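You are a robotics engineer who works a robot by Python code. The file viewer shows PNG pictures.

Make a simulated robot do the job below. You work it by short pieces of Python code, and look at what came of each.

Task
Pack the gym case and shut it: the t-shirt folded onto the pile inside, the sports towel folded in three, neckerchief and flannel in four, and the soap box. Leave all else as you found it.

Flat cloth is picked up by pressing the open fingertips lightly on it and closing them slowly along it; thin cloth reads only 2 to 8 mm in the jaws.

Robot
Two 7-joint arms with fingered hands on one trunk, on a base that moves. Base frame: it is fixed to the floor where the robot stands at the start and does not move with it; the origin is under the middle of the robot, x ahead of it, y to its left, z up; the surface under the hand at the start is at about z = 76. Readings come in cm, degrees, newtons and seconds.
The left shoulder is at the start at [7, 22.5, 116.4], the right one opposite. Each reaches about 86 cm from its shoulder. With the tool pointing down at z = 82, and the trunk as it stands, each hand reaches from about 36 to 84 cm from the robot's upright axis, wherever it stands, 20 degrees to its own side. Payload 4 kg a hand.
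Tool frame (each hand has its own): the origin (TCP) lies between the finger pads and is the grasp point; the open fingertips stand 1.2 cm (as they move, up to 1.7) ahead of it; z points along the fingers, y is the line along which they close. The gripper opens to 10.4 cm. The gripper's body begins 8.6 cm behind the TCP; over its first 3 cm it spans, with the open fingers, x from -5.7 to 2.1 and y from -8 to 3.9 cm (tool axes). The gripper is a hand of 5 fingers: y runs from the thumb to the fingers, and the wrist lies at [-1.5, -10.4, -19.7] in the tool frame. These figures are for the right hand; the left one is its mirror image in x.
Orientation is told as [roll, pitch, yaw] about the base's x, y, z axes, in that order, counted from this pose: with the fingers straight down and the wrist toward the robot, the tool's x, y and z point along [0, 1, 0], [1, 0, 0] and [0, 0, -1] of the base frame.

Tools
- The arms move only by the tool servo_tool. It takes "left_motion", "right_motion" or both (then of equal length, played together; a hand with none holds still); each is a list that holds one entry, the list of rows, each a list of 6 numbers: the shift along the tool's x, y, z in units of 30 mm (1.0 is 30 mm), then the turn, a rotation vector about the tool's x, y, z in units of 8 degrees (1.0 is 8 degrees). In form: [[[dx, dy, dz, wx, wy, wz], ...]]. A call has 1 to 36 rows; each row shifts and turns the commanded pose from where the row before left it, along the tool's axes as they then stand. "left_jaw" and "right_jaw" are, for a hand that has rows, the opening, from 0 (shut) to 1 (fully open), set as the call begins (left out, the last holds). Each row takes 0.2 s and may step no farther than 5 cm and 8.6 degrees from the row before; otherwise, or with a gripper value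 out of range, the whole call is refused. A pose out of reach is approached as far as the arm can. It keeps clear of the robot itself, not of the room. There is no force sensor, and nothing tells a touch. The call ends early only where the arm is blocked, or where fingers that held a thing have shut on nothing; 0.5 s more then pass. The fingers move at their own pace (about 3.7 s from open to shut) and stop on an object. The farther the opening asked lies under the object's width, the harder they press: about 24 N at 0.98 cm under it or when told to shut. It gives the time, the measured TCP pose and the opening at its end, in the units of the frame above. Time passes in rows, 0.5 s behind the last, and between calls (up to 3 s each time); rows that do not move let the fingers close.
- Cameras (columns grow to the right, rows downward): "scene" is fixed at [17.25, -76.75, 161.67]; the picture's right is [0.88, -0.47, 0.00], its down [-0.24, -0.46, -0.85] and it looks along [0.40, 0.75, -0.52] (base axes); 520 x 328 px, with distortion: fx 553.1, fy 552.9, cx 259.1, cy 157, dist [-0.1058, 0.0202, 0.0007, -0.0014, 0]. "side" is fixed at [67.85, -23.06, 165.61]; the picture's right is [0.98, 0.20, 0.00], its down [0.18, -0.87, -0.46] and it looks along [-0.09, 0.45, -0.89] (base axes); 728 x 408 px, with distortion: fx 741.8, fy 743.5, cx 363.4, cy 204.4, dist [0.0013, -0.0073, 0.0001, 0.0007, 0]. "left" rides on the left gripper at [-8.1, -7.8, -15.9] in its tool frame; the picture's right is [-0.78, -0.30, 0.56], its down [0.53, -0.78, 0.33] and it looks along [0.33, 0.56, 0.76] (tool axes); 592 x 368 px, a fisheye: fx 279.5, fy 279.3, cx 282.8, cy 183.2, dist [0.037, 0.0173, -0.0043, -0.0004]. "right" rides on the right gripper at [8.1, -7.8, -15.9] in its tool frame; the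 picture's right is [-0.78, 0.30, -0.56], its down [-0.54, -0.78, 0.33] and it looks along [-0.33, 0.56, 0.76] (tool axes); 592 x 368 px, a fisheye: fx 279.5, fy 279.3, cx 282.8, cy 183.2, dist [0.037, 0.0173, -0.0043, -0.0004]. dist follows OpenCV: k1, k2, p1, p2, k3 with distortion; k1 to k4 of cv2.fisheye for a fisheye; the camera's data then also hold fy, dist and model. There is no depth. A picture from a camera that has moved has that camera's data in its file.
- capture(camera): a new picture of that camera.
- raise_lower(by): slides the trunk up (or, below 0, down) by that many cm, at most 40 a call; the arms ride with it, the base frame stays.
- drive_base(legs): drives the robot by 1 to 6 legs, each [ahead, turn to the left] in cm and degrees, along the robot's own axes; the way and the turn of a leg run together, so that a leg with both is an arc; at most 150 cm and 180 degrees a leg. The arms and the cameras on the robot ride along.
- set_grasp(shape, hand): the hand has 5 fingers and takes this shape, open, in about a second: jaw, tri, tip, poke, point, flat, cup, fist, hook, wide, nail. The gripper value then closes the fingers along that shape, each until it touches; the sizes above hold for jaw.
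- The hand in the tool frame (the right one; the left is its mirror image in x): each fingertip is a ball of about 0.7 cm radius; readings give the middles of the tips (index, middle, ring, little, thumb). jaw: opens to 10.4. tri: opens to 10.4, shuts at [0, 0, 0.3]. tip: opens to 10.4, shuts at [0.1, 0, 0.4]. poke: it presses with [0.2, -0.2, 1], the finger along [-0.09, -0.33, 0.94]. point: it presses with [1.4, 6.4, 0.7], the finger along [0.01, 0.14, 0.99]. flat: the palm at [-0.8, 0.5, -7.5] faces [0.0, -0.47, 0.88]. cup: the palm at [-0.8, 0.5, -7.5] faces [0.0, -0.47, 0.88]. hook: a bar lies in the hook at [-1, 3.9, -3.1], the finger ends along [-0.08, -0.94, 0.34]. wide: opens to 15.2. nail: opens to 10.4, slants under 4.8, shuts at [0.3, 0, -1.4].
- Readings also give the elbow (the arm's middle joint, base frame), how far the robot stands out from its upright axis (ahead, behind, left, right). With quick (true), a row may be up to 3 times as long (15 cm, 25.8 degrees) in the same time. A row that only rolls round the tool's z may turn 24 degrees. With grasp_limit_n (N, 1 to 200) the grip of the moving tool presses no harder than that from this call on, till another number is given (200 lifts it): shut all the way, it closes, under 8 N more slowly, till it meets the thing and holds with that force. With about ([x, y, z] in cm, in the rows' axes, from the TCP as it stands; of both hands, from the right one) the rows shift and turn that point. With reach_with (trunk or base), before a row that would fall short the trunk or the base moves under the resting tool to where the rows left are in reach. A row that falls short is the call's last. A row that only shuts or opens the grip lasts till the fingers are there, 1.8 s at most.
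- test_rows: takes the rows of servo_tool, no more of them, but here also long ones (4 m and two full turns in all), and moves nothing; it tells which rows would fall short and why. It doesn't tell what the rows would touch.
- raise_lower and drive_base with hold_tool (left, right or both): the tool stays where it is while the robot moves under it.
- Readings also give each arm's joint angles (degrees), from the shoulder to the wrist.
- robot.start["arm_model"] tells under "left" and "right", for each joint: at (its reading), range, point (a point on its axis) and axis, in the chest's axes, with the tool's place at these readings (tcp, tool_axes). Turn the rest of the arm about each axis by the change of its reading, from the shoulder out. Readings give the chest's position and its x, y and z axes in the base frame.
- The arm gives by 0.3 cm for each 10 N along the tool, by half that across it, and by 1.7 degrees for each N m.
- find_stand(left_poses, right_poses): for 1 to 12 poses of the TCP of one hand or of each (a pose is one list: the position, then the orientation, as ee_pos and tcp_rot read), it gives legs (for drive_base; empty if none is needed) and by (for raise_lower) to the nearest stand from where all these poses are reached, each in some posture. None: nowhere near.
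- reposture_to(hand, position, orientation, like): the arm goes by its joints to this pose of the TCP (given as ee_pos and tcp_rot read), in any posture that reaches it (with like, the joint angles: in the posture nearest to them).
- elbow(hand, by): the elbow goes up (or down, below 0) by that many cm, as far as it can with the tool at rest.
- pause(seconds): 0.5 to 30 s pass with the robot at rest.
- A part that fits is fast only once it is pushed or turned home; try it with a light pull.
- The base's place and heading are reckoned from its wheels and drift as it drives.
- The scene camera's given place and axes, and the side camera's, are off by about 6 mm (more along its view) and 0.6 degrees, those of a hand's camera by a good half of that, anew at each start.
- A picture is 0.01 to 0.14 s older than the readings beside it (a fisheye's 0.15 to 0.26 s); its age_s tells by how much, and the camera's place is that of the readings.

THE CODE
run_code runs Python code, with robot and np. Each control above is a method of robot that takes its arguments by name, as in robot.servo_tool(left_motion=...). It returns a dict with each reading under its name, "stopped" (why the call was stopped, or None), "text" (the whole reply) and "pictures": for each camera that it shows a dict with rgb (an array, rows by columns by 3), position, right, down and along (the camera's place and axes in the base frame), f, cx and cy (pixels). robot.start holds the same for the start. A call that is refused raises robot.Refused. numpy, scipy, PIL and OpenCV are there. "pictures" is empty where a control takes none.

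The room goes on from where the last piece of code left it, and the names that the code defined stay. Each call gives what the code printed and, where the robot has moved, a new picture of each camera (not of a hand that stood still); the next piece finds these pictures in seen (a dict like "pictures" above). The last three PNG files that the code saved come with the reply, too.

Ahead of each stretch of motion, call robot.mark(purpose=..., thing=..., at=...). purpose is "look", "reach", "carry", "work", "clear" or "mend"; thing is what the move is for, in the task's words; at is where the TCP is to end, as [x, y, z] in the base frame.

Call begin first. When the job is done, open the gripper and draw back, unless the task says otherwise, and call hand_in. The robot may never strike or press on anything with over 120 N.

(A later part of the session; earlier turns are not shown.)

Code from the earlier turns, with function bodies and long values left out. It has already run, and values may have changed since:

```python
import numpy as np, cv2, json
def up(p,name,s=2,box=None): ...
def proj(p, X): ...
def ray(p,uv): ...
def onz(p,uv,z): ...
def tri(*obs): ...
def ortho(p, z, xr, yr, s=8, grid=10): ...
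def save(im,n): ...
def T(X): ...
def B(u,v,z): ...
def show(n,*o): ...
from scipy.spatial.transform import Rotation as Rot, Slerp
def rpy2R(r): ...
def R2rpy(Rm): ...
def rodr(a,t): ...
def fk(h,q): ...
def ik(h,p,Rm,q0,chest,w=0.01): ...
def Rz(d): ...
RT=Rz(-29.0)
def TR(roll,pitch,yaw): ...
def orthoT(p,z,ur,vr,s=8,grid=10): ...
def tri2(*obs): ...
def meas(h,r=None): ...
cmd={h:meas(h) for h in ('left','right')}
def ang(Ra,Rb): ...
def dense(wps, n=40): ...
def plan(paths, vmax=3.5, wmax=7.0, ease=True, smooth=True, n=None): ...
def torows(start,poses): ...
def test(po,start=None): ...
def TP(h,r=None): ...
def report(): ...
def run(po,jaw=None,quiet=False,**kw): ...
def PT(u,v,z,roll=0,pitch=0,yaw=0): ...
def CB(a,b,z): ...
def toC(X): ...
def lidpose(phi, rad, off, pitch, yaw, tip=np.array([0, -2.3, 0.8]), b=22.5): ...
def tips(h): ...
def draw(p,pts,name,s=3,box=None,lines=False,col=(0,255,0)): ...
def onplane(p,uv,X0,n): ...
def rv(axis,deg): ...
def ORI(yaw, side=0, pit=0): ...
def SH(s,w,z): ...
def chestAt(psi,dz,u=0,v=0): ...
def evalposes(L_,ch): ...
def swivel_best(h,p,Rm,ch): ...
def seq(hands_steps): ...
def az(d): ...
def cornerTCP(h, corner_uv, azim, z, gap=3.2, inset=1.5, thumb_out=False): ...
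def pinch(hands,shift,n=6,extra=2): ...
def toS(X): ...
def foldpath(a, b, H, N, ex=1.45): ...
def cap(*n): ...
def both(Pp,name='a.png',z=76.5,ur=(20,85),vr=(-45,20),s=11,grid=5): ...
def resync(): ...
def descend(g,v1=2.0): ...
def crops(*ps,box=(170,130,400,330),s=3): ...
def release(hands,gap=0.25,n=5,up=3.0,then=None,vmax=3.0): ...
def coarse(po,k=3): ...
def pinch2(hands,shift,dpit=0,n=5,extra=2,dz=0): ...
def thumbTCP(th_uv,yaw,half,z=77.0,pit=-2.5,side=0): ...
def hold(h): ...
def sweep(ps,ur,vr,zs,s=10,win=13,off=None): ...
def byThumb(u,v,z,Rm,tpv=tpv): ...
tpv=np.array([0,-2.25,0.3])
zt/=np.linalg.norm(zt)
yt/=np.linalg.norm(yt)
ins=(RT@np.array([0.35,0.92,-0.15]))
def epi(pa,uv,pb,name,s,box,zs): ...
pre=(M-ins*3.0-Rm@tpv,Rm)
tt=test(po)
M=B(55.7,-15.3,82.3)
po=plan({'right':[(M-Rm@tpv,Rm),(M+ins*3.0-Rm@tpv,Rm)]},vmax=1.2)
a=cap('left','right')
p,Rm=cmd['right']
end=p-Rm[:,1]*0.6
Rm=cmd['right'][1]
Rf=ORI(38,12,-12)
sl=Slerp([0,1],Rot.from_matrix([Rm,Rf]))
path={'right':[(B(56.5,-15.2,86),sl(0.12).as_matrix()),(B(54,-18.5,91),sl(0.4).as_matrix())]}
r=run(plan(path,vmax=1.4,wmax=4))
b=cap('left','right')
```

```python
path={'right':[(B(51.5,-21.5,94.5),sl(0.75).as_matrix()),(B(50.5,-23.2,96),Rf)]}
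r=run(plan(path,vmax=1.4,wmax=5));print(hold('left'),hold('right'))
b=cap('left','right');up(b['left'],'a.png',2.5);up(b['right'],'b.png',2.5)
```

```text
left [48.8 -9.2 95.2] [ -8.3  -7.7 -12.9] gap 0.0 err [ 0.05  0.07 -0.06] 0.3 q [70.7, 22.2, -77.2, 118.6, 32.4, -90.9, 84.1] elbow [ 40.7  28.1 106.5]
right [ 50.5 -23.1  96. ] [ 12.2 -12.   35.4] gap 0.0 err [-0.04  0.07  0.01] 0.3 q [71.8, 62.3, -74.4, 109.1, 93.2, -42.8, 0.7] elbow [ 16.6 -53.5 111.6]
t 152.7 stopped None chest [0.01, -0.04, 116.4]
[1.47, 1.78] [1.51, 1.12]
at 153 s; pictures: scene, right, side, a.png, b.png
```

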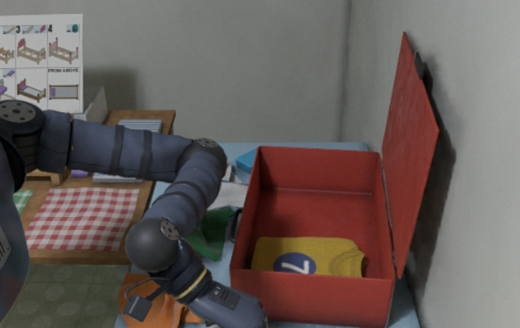

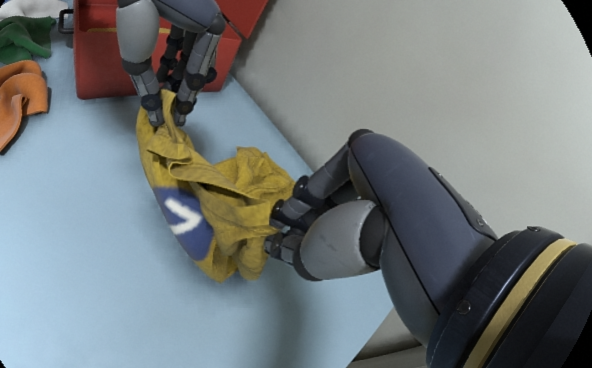

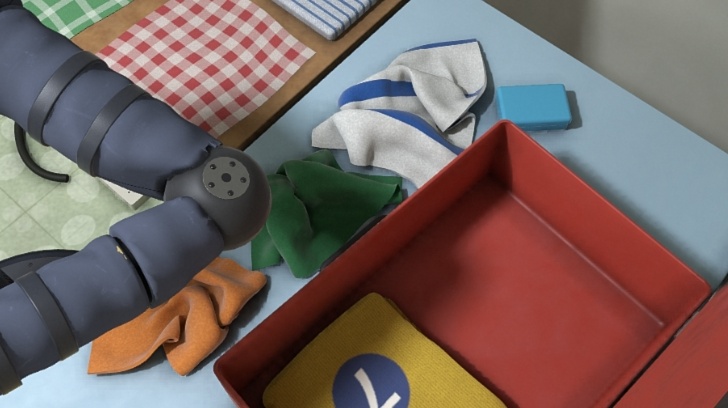

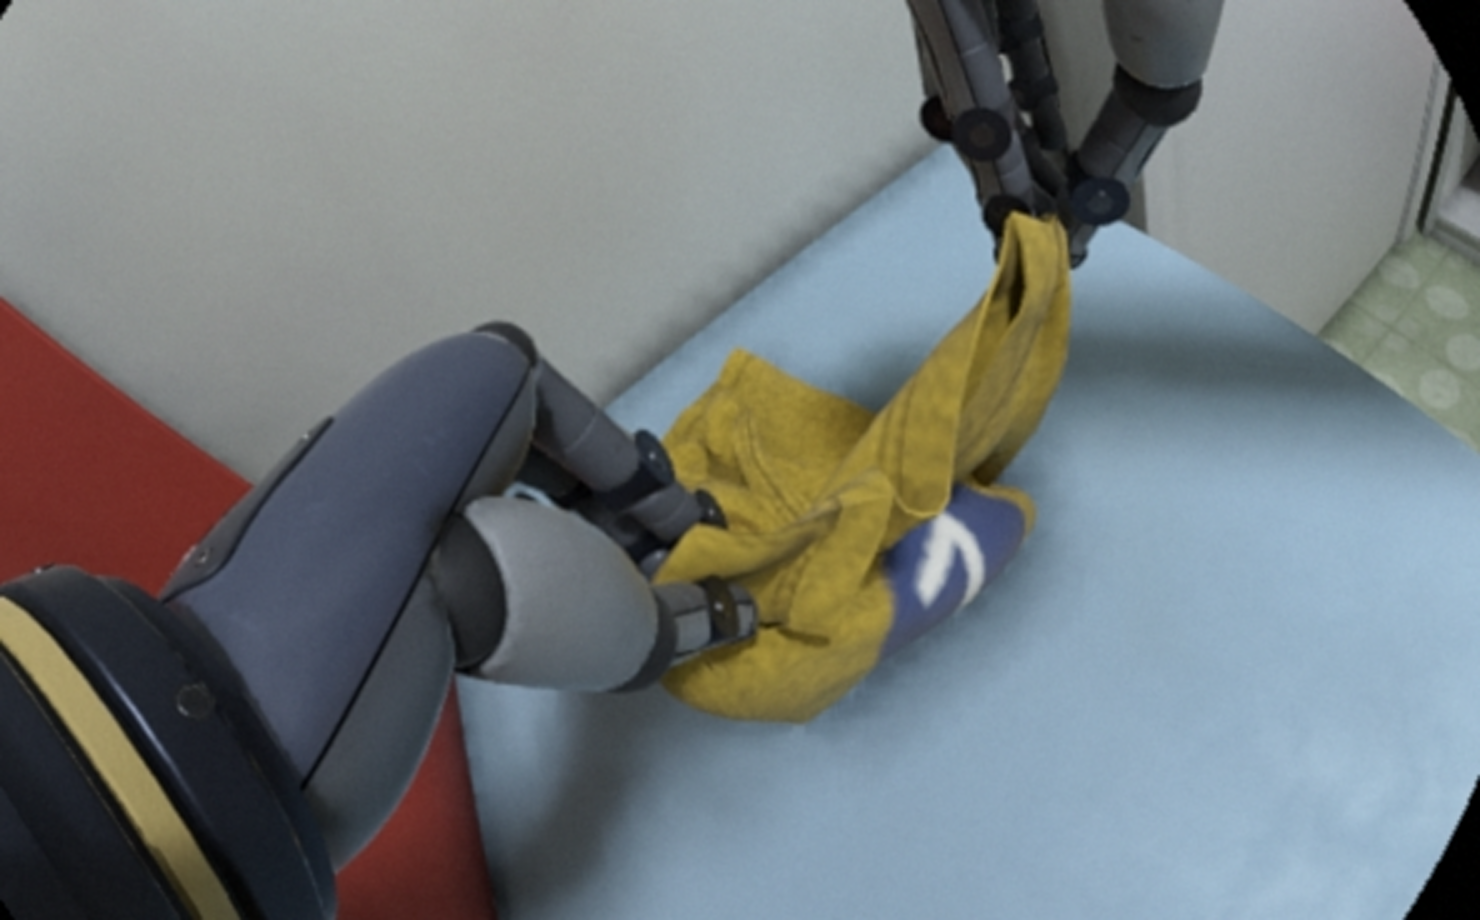

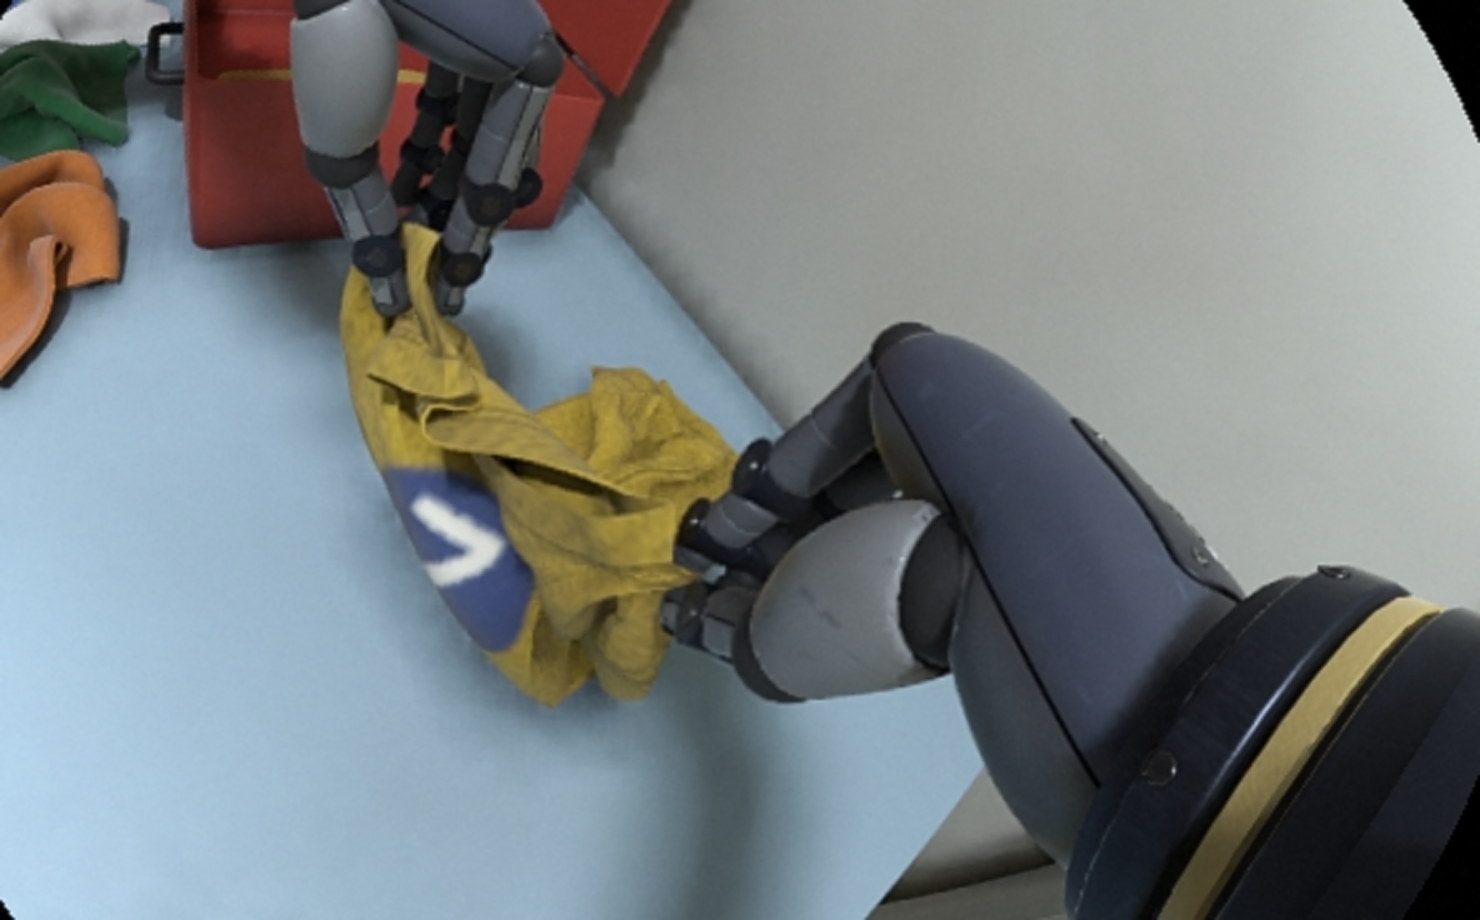

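```python
Lb,Rb=b['left'],b['right']
up(Lb,'a.png',6,(250,70,450,300));up(Rb,'b.png',7,(125,80,305,290))
for uv in [(248,277),(220,282),(228,252)]:
    print(uv);[print('  ',x) for x in epi(Rb,uv,Lb,None,0,0,(77,80,83,86,89))]
```

```text
(248, 277)
   (77, [399.5, 183.4], [56.3, -22.6, 77.0])
   (80, [405.7, 177.2], [54.8, -22.9, 80.0])
   (83, [413.2, 169.9], [53.2, -23.1, 83.0])
   (86, [422.1, 160.9], [51.7, -23.4, 86.0])
   (89, [432.9, 149.8], [50.1, -23.7, 89.0])
(220, 282)
   (77, [410.6, 207.1], [52.6, -21.2, 77.0])
   (80, [417.3, 200.5], [51.3, -21.6, 80.0])
   (83, [425.1, 192.5], [50.1, -22.0, 83.0])
   (86, [434.6, 182.7], [48.9, -22.4, 86.0])
   (89, [446.0, 170.6], [47.6, -22.8, 89.0])
(228, 252)
   (77, [377.4, 205.1], [56.0, -18.2, 77.0])
   (80, [384.1, 198.8], [54.5, -18.9, 80.0])
   (83, [392.0, 191.1], [52.9, -19.6, 83.0])
   (86, [401.6, 181.8], [51.4, -20.2, 86.0])
   (89, [413.4, 170.1], [49.9, -20.9, 89.0])
at 153 s; pictures: a.png, b.png
```

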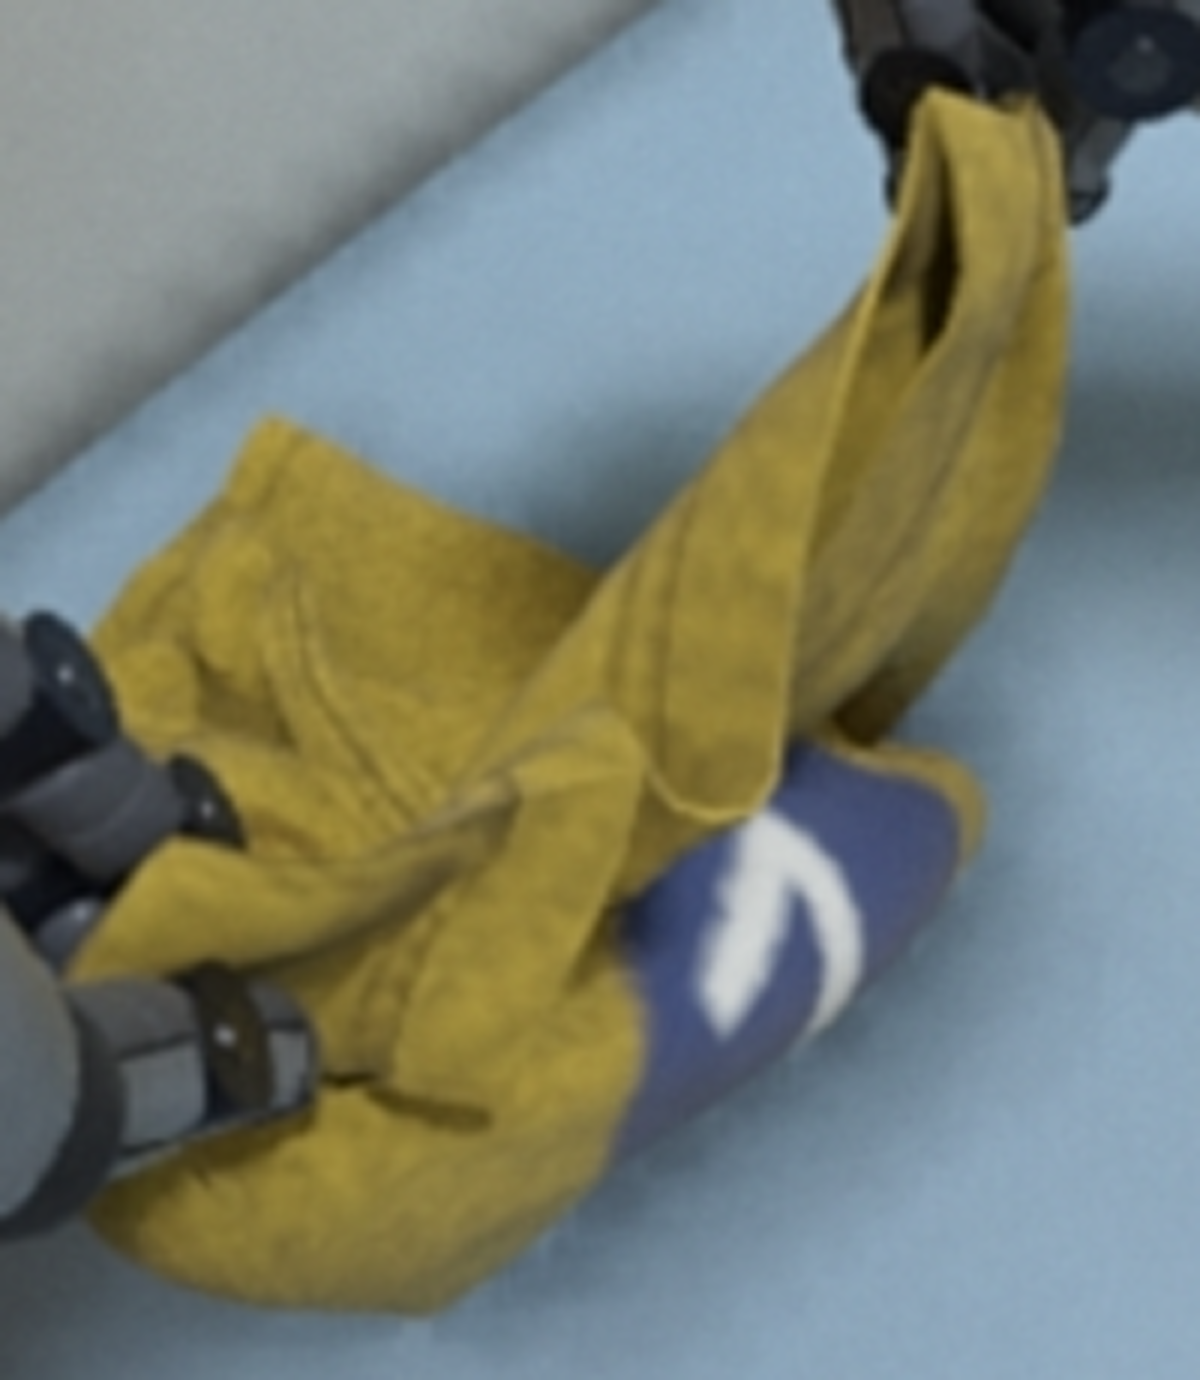

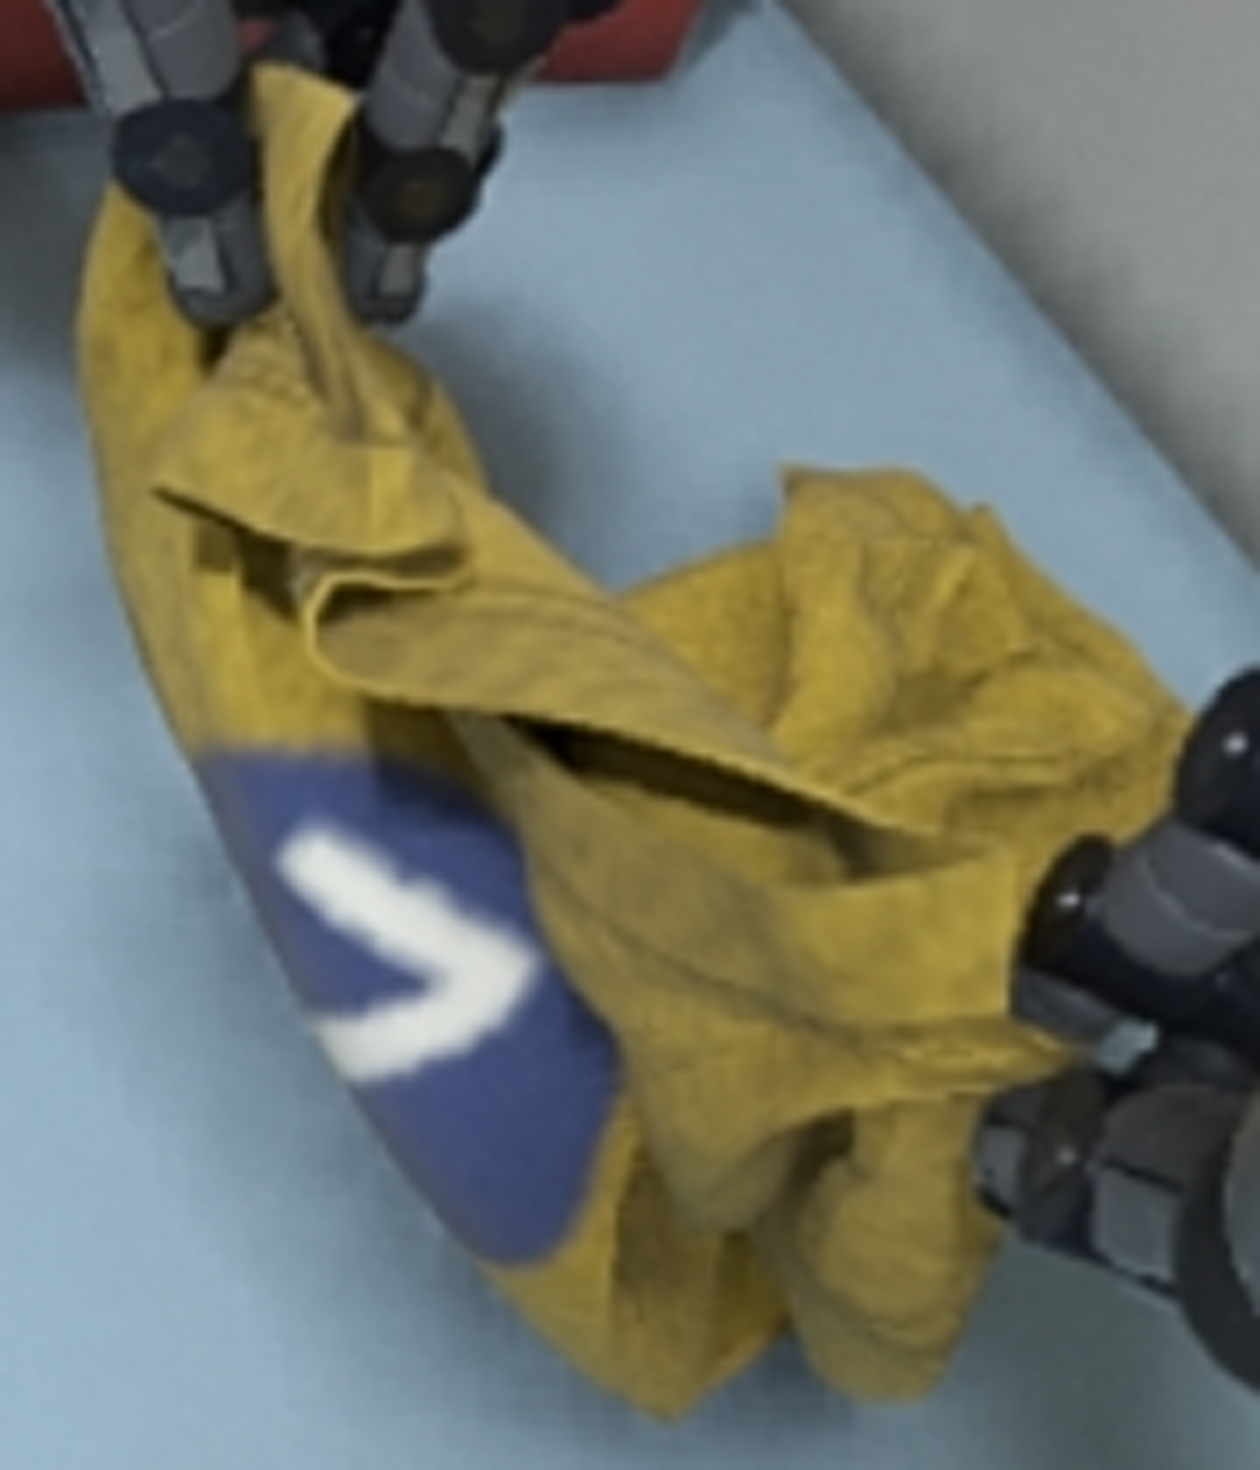

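```python
import inspect
pics=cap('left','right','scene','side')
print(type(pics))
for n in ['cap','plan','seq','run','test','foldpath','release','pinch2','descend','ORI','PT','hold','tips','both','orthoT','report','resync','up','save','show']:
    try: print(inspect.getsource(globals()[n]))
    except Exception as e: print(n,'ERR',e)
```

```text
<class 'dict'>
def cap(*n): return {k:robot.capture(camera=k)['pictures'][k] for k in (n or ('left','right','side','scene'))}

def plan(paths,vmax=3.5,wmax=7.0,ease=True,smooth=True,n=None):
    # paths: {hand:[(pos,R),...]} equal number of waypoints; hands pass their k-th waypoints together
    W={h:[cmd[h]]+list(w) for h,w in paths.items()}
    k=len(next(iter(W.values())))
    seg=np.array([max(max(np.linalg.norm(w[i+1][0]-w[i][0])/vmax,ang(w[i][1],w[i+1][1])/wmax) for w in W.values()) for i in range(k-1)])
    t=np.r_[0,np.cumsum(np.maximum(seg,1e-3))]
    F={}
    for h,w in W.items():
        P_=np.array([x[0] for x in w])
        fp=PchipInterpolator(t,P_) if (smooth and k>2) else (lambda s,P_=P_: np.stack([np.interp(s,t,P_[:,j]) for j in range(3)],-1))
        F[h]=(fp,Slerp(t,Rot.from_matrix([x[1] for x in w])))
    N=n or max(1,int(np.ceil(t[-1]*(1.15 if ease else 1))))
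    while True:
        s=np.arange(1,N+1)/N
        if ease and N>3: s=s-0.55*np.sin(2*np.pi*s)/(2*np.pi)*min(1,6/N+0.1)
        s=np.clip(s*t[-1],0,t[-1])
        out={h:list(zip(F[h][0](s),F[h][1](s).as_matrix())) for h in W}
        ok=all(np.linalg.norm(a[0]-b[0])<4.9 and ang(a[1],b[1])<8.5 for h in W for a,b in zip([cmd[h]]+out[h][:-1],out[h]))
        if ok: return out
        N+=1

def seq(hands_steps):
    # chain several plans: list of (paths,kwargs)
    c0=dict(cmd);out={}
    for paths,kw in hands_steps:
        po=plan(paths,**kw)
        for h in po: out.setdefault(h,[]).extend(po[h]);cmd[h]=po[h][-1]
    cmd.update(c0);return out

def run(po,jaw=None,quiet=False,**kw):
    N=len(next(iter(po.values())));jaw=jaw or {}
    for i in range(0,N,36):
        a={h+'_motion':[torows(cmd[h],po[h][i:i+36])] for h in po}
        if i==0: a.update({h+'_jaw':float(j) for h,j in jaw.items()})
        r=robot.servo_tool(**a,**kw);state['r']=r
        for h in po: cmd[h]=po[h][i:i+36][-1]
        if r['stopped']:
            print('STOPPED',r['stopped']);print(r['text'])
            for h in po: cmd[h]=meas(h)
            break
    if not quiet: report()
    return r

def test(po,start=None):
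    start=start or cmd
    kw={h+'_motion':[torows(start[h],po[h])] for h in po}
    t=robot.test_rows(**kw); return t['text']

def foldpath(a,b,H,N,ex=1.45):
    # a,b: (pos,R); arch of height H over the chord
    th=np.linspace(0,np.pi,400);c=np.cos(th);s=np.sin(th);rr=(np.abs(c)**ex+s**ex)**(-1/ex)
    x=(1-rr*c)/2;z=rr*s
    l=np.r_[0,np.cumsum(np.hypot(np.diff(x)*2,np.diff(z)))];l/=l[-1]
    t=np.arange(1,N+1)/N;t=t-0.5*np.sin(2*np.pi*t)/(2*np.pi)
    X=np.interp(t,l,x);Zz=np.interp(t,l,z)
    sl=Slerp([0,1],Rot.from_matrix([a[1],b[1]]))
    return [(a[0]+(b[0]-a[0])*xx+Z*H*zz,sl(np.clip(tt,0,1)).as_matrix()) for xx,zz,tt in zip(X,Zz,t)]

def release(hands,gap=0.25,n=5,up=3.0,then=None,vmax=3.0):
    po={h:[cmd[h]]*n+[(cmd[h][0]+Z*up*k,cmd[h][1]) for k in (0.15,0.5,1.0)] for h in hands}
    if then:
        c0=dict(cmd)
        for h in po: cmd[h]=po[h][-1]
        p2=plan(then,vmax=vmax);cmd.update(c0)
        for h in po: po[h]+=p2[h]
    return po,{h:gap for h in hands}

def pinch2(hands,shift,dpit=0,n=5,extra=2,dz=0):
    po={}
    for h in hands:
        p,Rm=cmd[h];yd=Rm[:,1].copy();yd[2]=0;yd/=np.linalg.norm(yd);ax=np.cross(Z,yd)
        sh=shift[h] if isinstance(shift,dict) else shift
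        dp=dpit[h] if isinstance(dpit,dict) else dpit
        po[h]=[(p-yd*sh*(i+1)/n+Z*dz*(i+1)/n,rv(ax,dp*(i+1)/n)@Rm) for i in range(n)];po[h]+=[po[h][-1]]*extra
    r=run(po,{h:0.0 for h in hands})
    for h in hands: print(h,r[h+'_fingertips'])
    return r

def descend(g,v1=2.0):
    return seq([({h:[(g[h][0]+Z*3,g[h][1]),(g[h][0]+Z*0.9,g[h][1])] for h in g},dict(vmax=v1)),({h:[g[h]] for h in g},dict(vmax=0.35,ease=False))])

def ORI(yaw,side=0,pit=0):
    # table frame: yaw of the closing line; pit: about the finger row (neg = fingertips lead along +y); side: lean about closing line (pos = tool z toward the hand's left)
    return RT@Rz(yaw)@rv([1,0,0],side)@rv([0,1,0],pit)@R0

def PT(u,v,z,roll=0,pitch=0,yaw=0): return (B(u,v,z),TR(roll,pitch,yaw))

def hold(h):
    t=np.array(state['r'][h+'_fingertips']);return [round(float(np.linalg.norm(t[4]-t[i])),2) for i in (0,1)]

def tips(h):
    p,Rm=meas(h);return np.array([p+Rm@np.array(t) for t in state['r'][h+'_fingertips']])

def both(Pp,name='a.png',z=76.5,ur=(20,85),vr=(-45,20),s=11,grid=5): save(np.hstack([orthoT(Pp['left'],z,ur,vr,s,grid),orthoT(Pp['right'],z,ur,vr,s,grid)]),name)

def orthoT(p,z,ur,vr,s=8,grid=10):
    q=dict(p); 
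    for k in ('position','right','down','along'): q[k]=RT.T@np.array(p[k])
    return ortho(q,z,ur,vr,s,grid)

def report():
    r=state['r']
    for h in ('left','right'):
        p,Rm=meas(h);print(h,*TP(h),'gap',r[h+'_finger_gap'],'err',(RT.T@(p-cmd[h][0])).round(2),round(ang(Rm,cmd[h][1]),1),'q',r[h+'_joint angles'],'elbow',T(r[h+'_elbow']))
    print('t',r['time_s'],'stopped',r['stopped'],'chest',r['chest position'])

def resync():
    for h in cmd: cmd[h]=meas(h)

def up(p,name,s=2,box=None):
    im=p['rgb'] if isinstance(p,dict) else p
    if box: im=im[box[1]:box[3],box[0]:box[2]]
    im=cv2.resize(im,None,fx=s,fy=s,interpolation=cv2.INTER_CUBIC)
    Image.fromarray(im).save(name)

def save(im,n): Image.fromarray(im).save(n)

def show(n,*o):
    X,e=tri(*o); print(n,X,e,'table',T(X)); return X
at 153 s; pictures: none, as the robot has not moved
```

```python
up(pics['left'],'l.png',2);up(pics['right'],'r.png',2);up(pics['scene'],'s.png',2)
report()
print(hold('left'),hold('right'))
```

```text
left [48.8 -9.2 95.2] [ -8.3  -7.7 -12.9] gap 0.0 err [ 0.05  0.07 -0.06] 0.3 q [70.7, 22.2, -77.2, 118.6, 32.4, -90.9, 84.1] elbow [ 40.7  28.1 106.5]
right [ 50.5 -23.1  96. ] [ 12.2 -12.   35.4] gap 0.0 err [-0.04  0.07  0.01] 0.3 q [71.8, 62.3, -74.4, 109.1, 93.2, -42.8, 0.7] elbow [ 16.6 -53.5 111.6]
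t 152.7 stopped None chest [0.01, -0.04, 116.4]
[1.47, 1.78] [1.51, 1.12]
at 153 s; pictures: l.png, r.png, s.png
```

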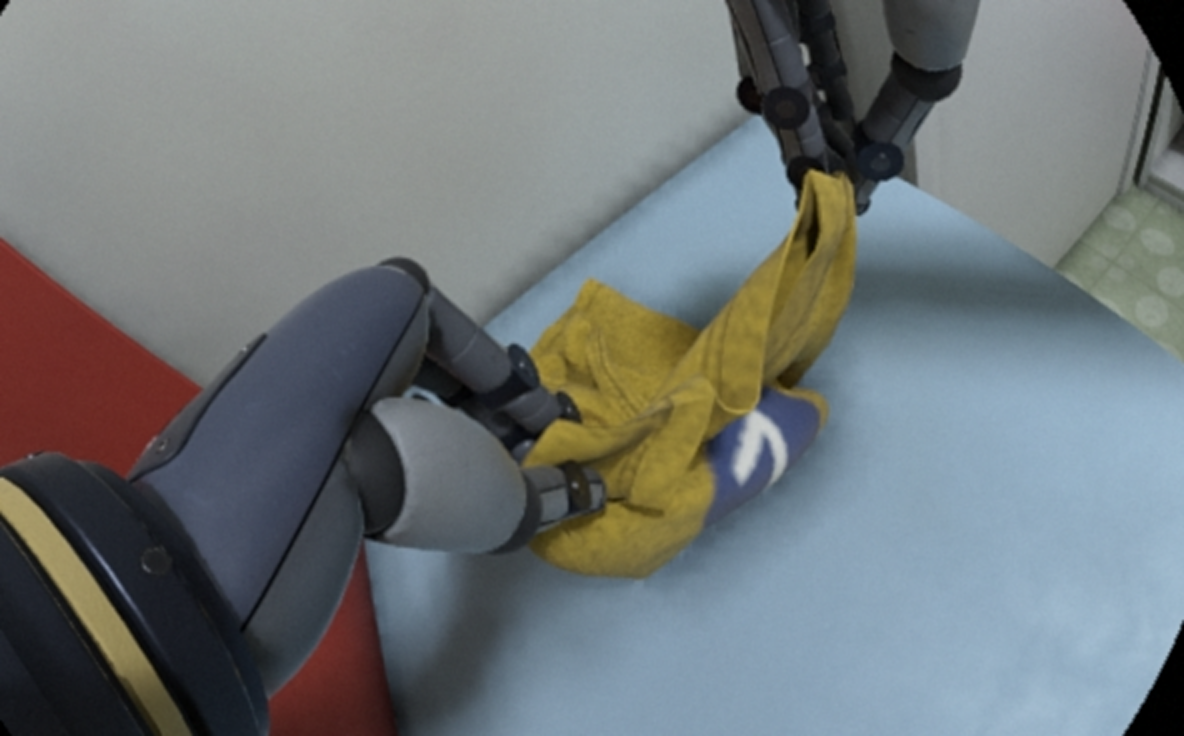

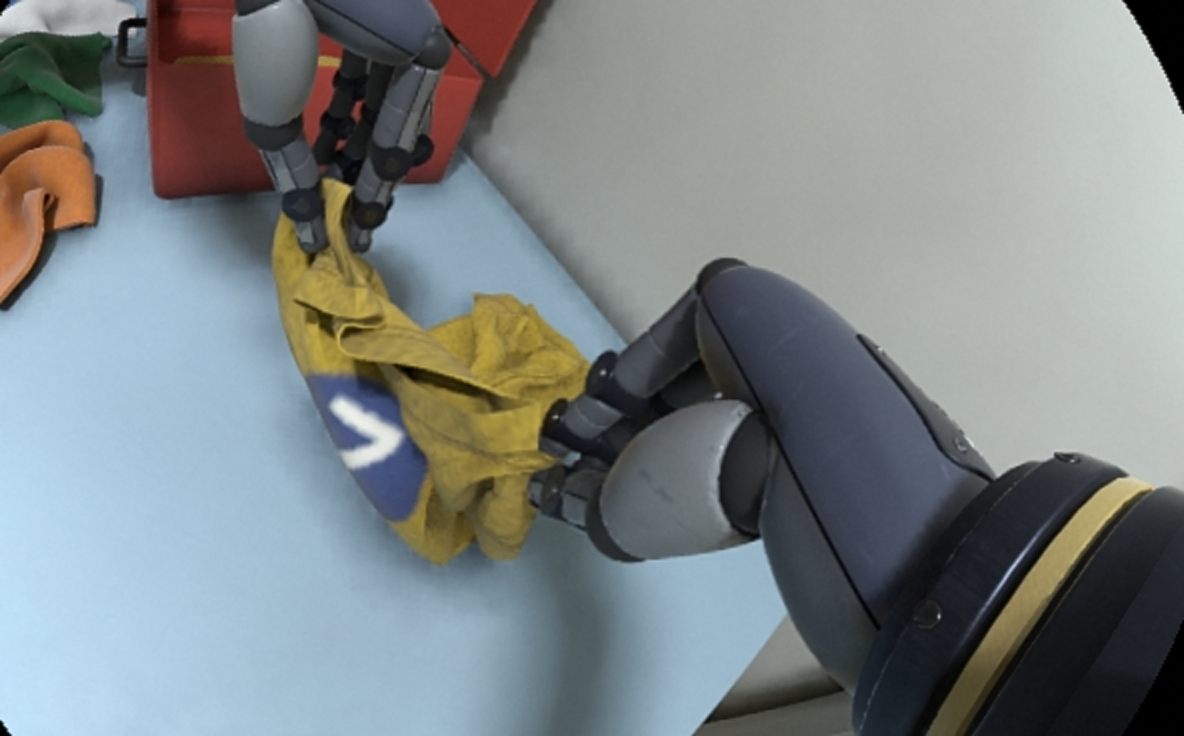

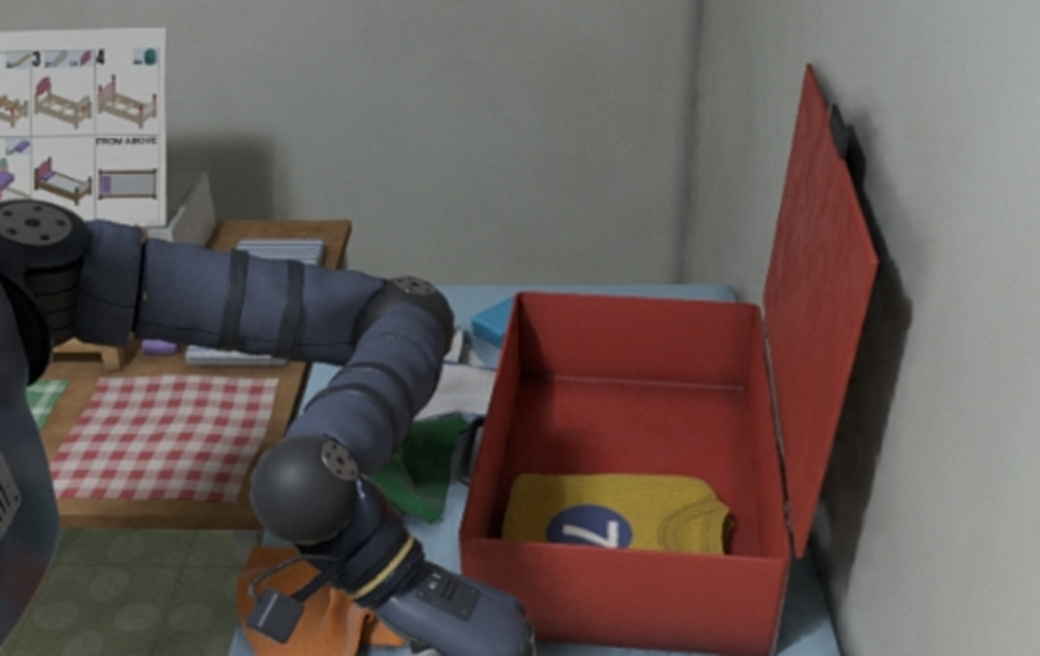

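```python
L=[(B(52.5,-5.5,95),ORI(-14,-8,-11)),(B(57.5,-2.2,92.8),ORI(-14,-8,-15)),(B(62.5,-2.2,89.5),ORI(-15,-8,-19))]
Rr=[(B(54,-19,95.7),ORI(38,11,-14)),(B(58.8,-15.2,93),ORI(39,10,-17)),(B(64.5,-15.2,89.5),ORI(39,9,-20))]
L2=[(B(68.3,-4.0,83.7),ORI(-15,-8,-23)),(B(70.7,-4.9,79.8),ORI(-15,-8,-25))]
R2=[(B(71.5,-16.8,83.7),ORI(39,8,-23)),(B(74.5,-17.5,79.8),ORI(39,8,-25))]
t=test(plan({'left':L+L2,'right':Rr+R2},vmax=2.0));print(t[:600])
if 'fall short' not in t or 'no row' in t.lower():
    robot.mark(purpose='work',thing='t-shirt',at=list(Rr[-1][0]))
    r=run(plan({'left':L,'right':Rr},vmax=2.0))
    print(hold('left'),hold('right'))
    pics=cap('left','right');up(pics['left'],'l.png',2);up(pics['right'],'r.png',2)
```

```text
every row is in reach
left fingertips at the last pose, as now bent (base frame): [[59.7, -39.4, 79.6], [60.7, -38.2, 79.4], [61.4, -36.5, 79.3], [62.2, -35.1, 80.3], [58.9, -38.2, 79.1]]
right fingertips at the last pose, as now bent (base frame): [[57.2, -50.6, 79.7], [56.9, -52.4, 79.3], [57.2, -54.1, 79.3], [57.0, -55.8, 80.3], [56.2, -51.5, 79.2]]
left [62.5 -2.1 89.4] [ -8.6 -18.6 -12.5] gap 0.0 err [ 0.02  0.1  -0.1 ] 0.4 q [63.5, 34.5, -77.9, 103.6, 18.8, -61.3, 75.7] elbow [ 37.4  35.  104.2]
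right [ 64.5 -15.1  89.5] [  9.7 -19.6  35.8] gap 0.0 err [0.02 0.13 0.03] 0.2 q [67.4, 35.9, -75.6, 79.4, 89.7, -31.7, -10.3] elbow [ 27.4 -44.3 106.2]
t 155.6 stopped None chest [0.04, -0.04, 116.43]
[1.6, 1.78] [1.51, 1.12]
at 156 s; pictures: scene, right, left, side, l.png, r.png
```

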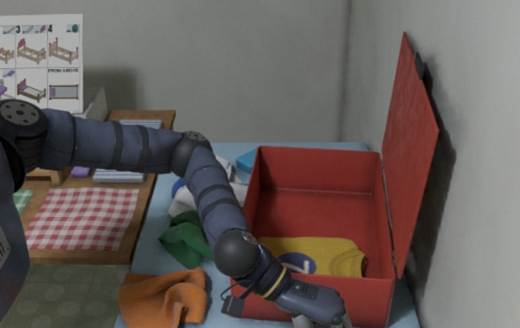

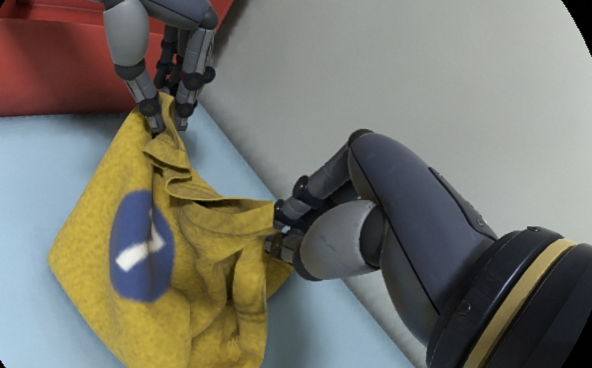

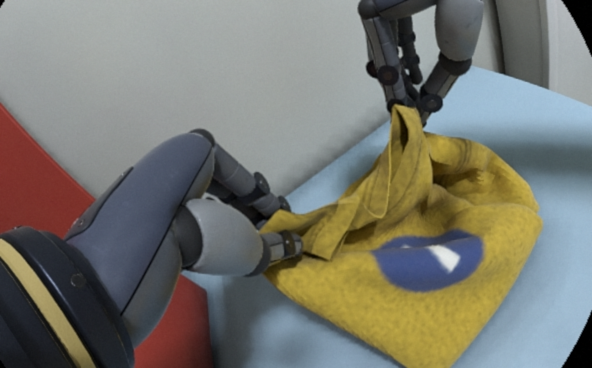

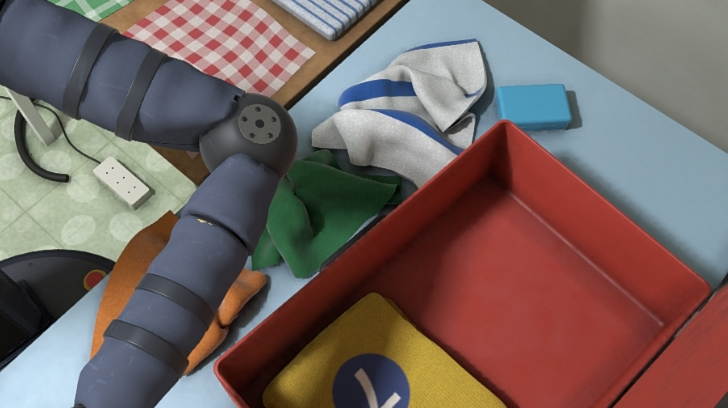

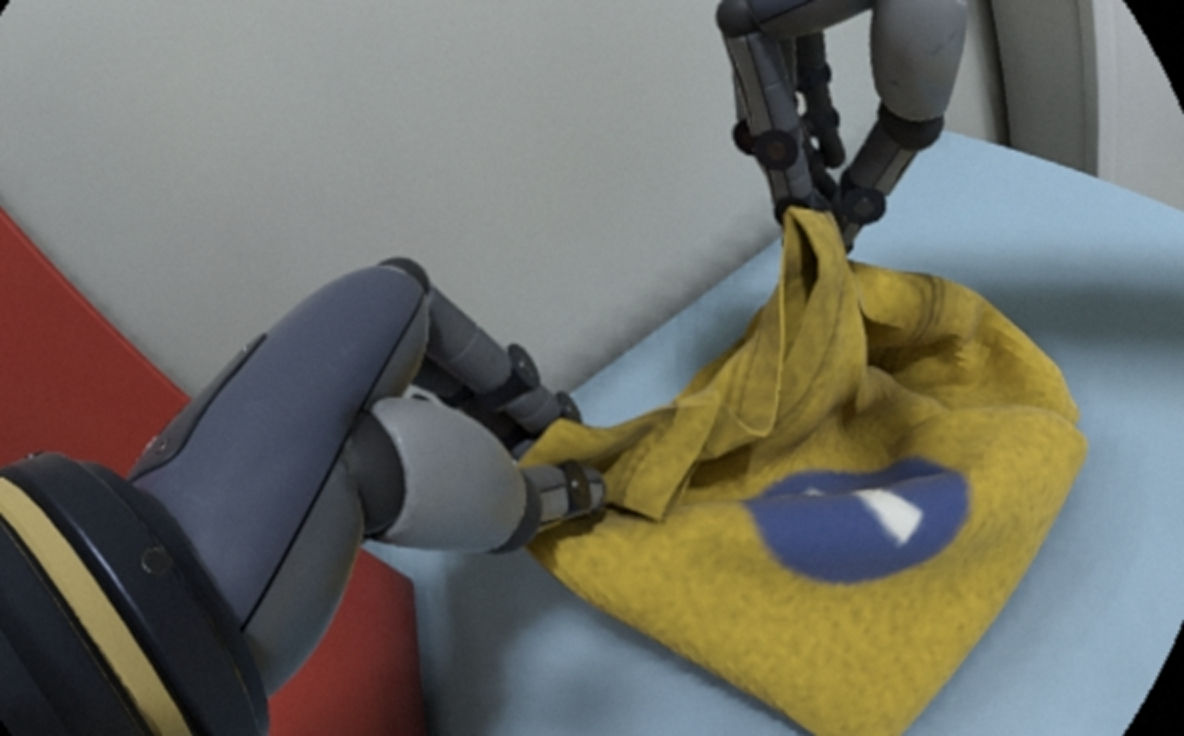

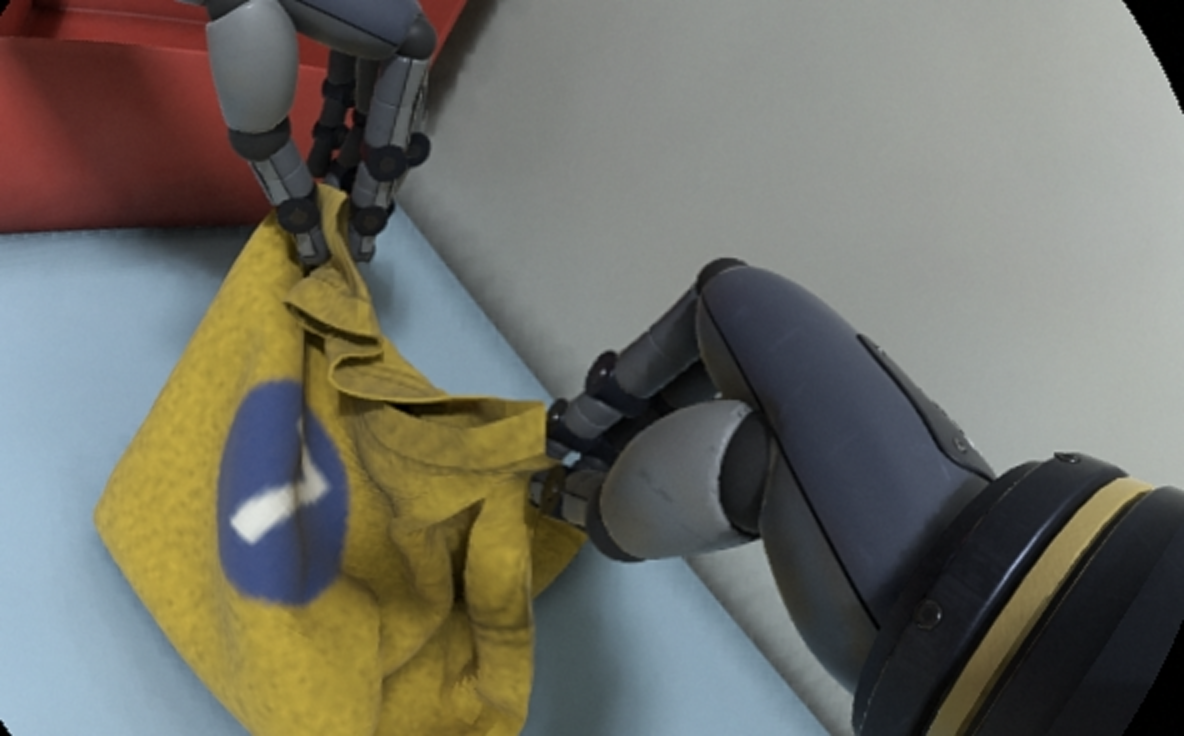

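```python
both(pics,'a.png',z=77.5,ur=(42,84),vr=(-32,8),s=16,grid=5)
```

```text
at 156 s; pictures: a.png
```

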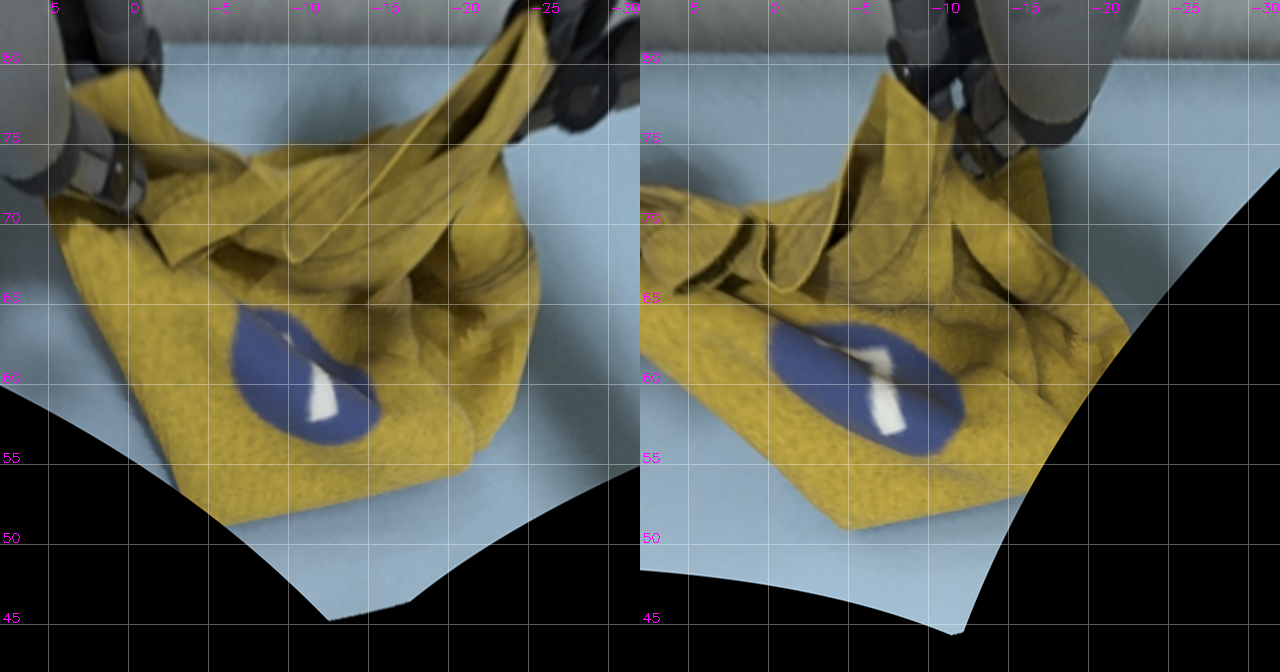

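```python
L2=[(B(68.0,-3.2,84.0),ORI(-15,-8,-23)),(B(70.5,-4.0,80.0),ORI(-15,-8,-25))]
R2=[(B(71.7,-15.5,84.3),ORI(39,8,-23)),(B(75.3,-16.3,80.3),ORI(39,8,-26))]
po=plan({'left':L2,'right':R2},vmax=1.8)
t=test(po);print(t[:100])
if 'every row' in t:
    robot.mark(purpose='work',thing='t-shirt',at=list(R2[-1][0]))
    r=run(po)
    print(hold('left'),hold('right'))
    pics=cap('left','right');up(pics['left'],'l.png',2);up(pics['right'],'r.png',2)
    both(pics,'a.png',z=78,ur=(42,84),vr=(-32,8),s=16,grid=5)
```

```text
every row is in reach
left fingertips at the last pose, as now bent (base frame): [[60.1, -38.6, 79.
left [70.5 -4.  80. ] [ -9.1 -24.6 -11.4] gap 0.0 err [ 0.03  0.03 -0.04] 0.4 q [57.0, 23.6, -79.4, 75.8, 2.2, -41.3, 82.4] elbow [37.4 29.3 99.7]
right [ 75.3 -16.3  80.3] [  8.9 -25.7  35.2] gap 0.0 err [-0.03  0.03  0.01] 0.1 q [65.1, 3.9, -51.5, 12.3, 118.5, -42.3, -77.4] elbow [ 34.2 -27.8 103.5]
t 158.5 stopped None chest [-0.02, -0.08, 116.27]
[1.6, 1.78] [1.51, 1.12]
at 159 s; pictures: scene, right, left, side, l.png, r.png, a.png
```

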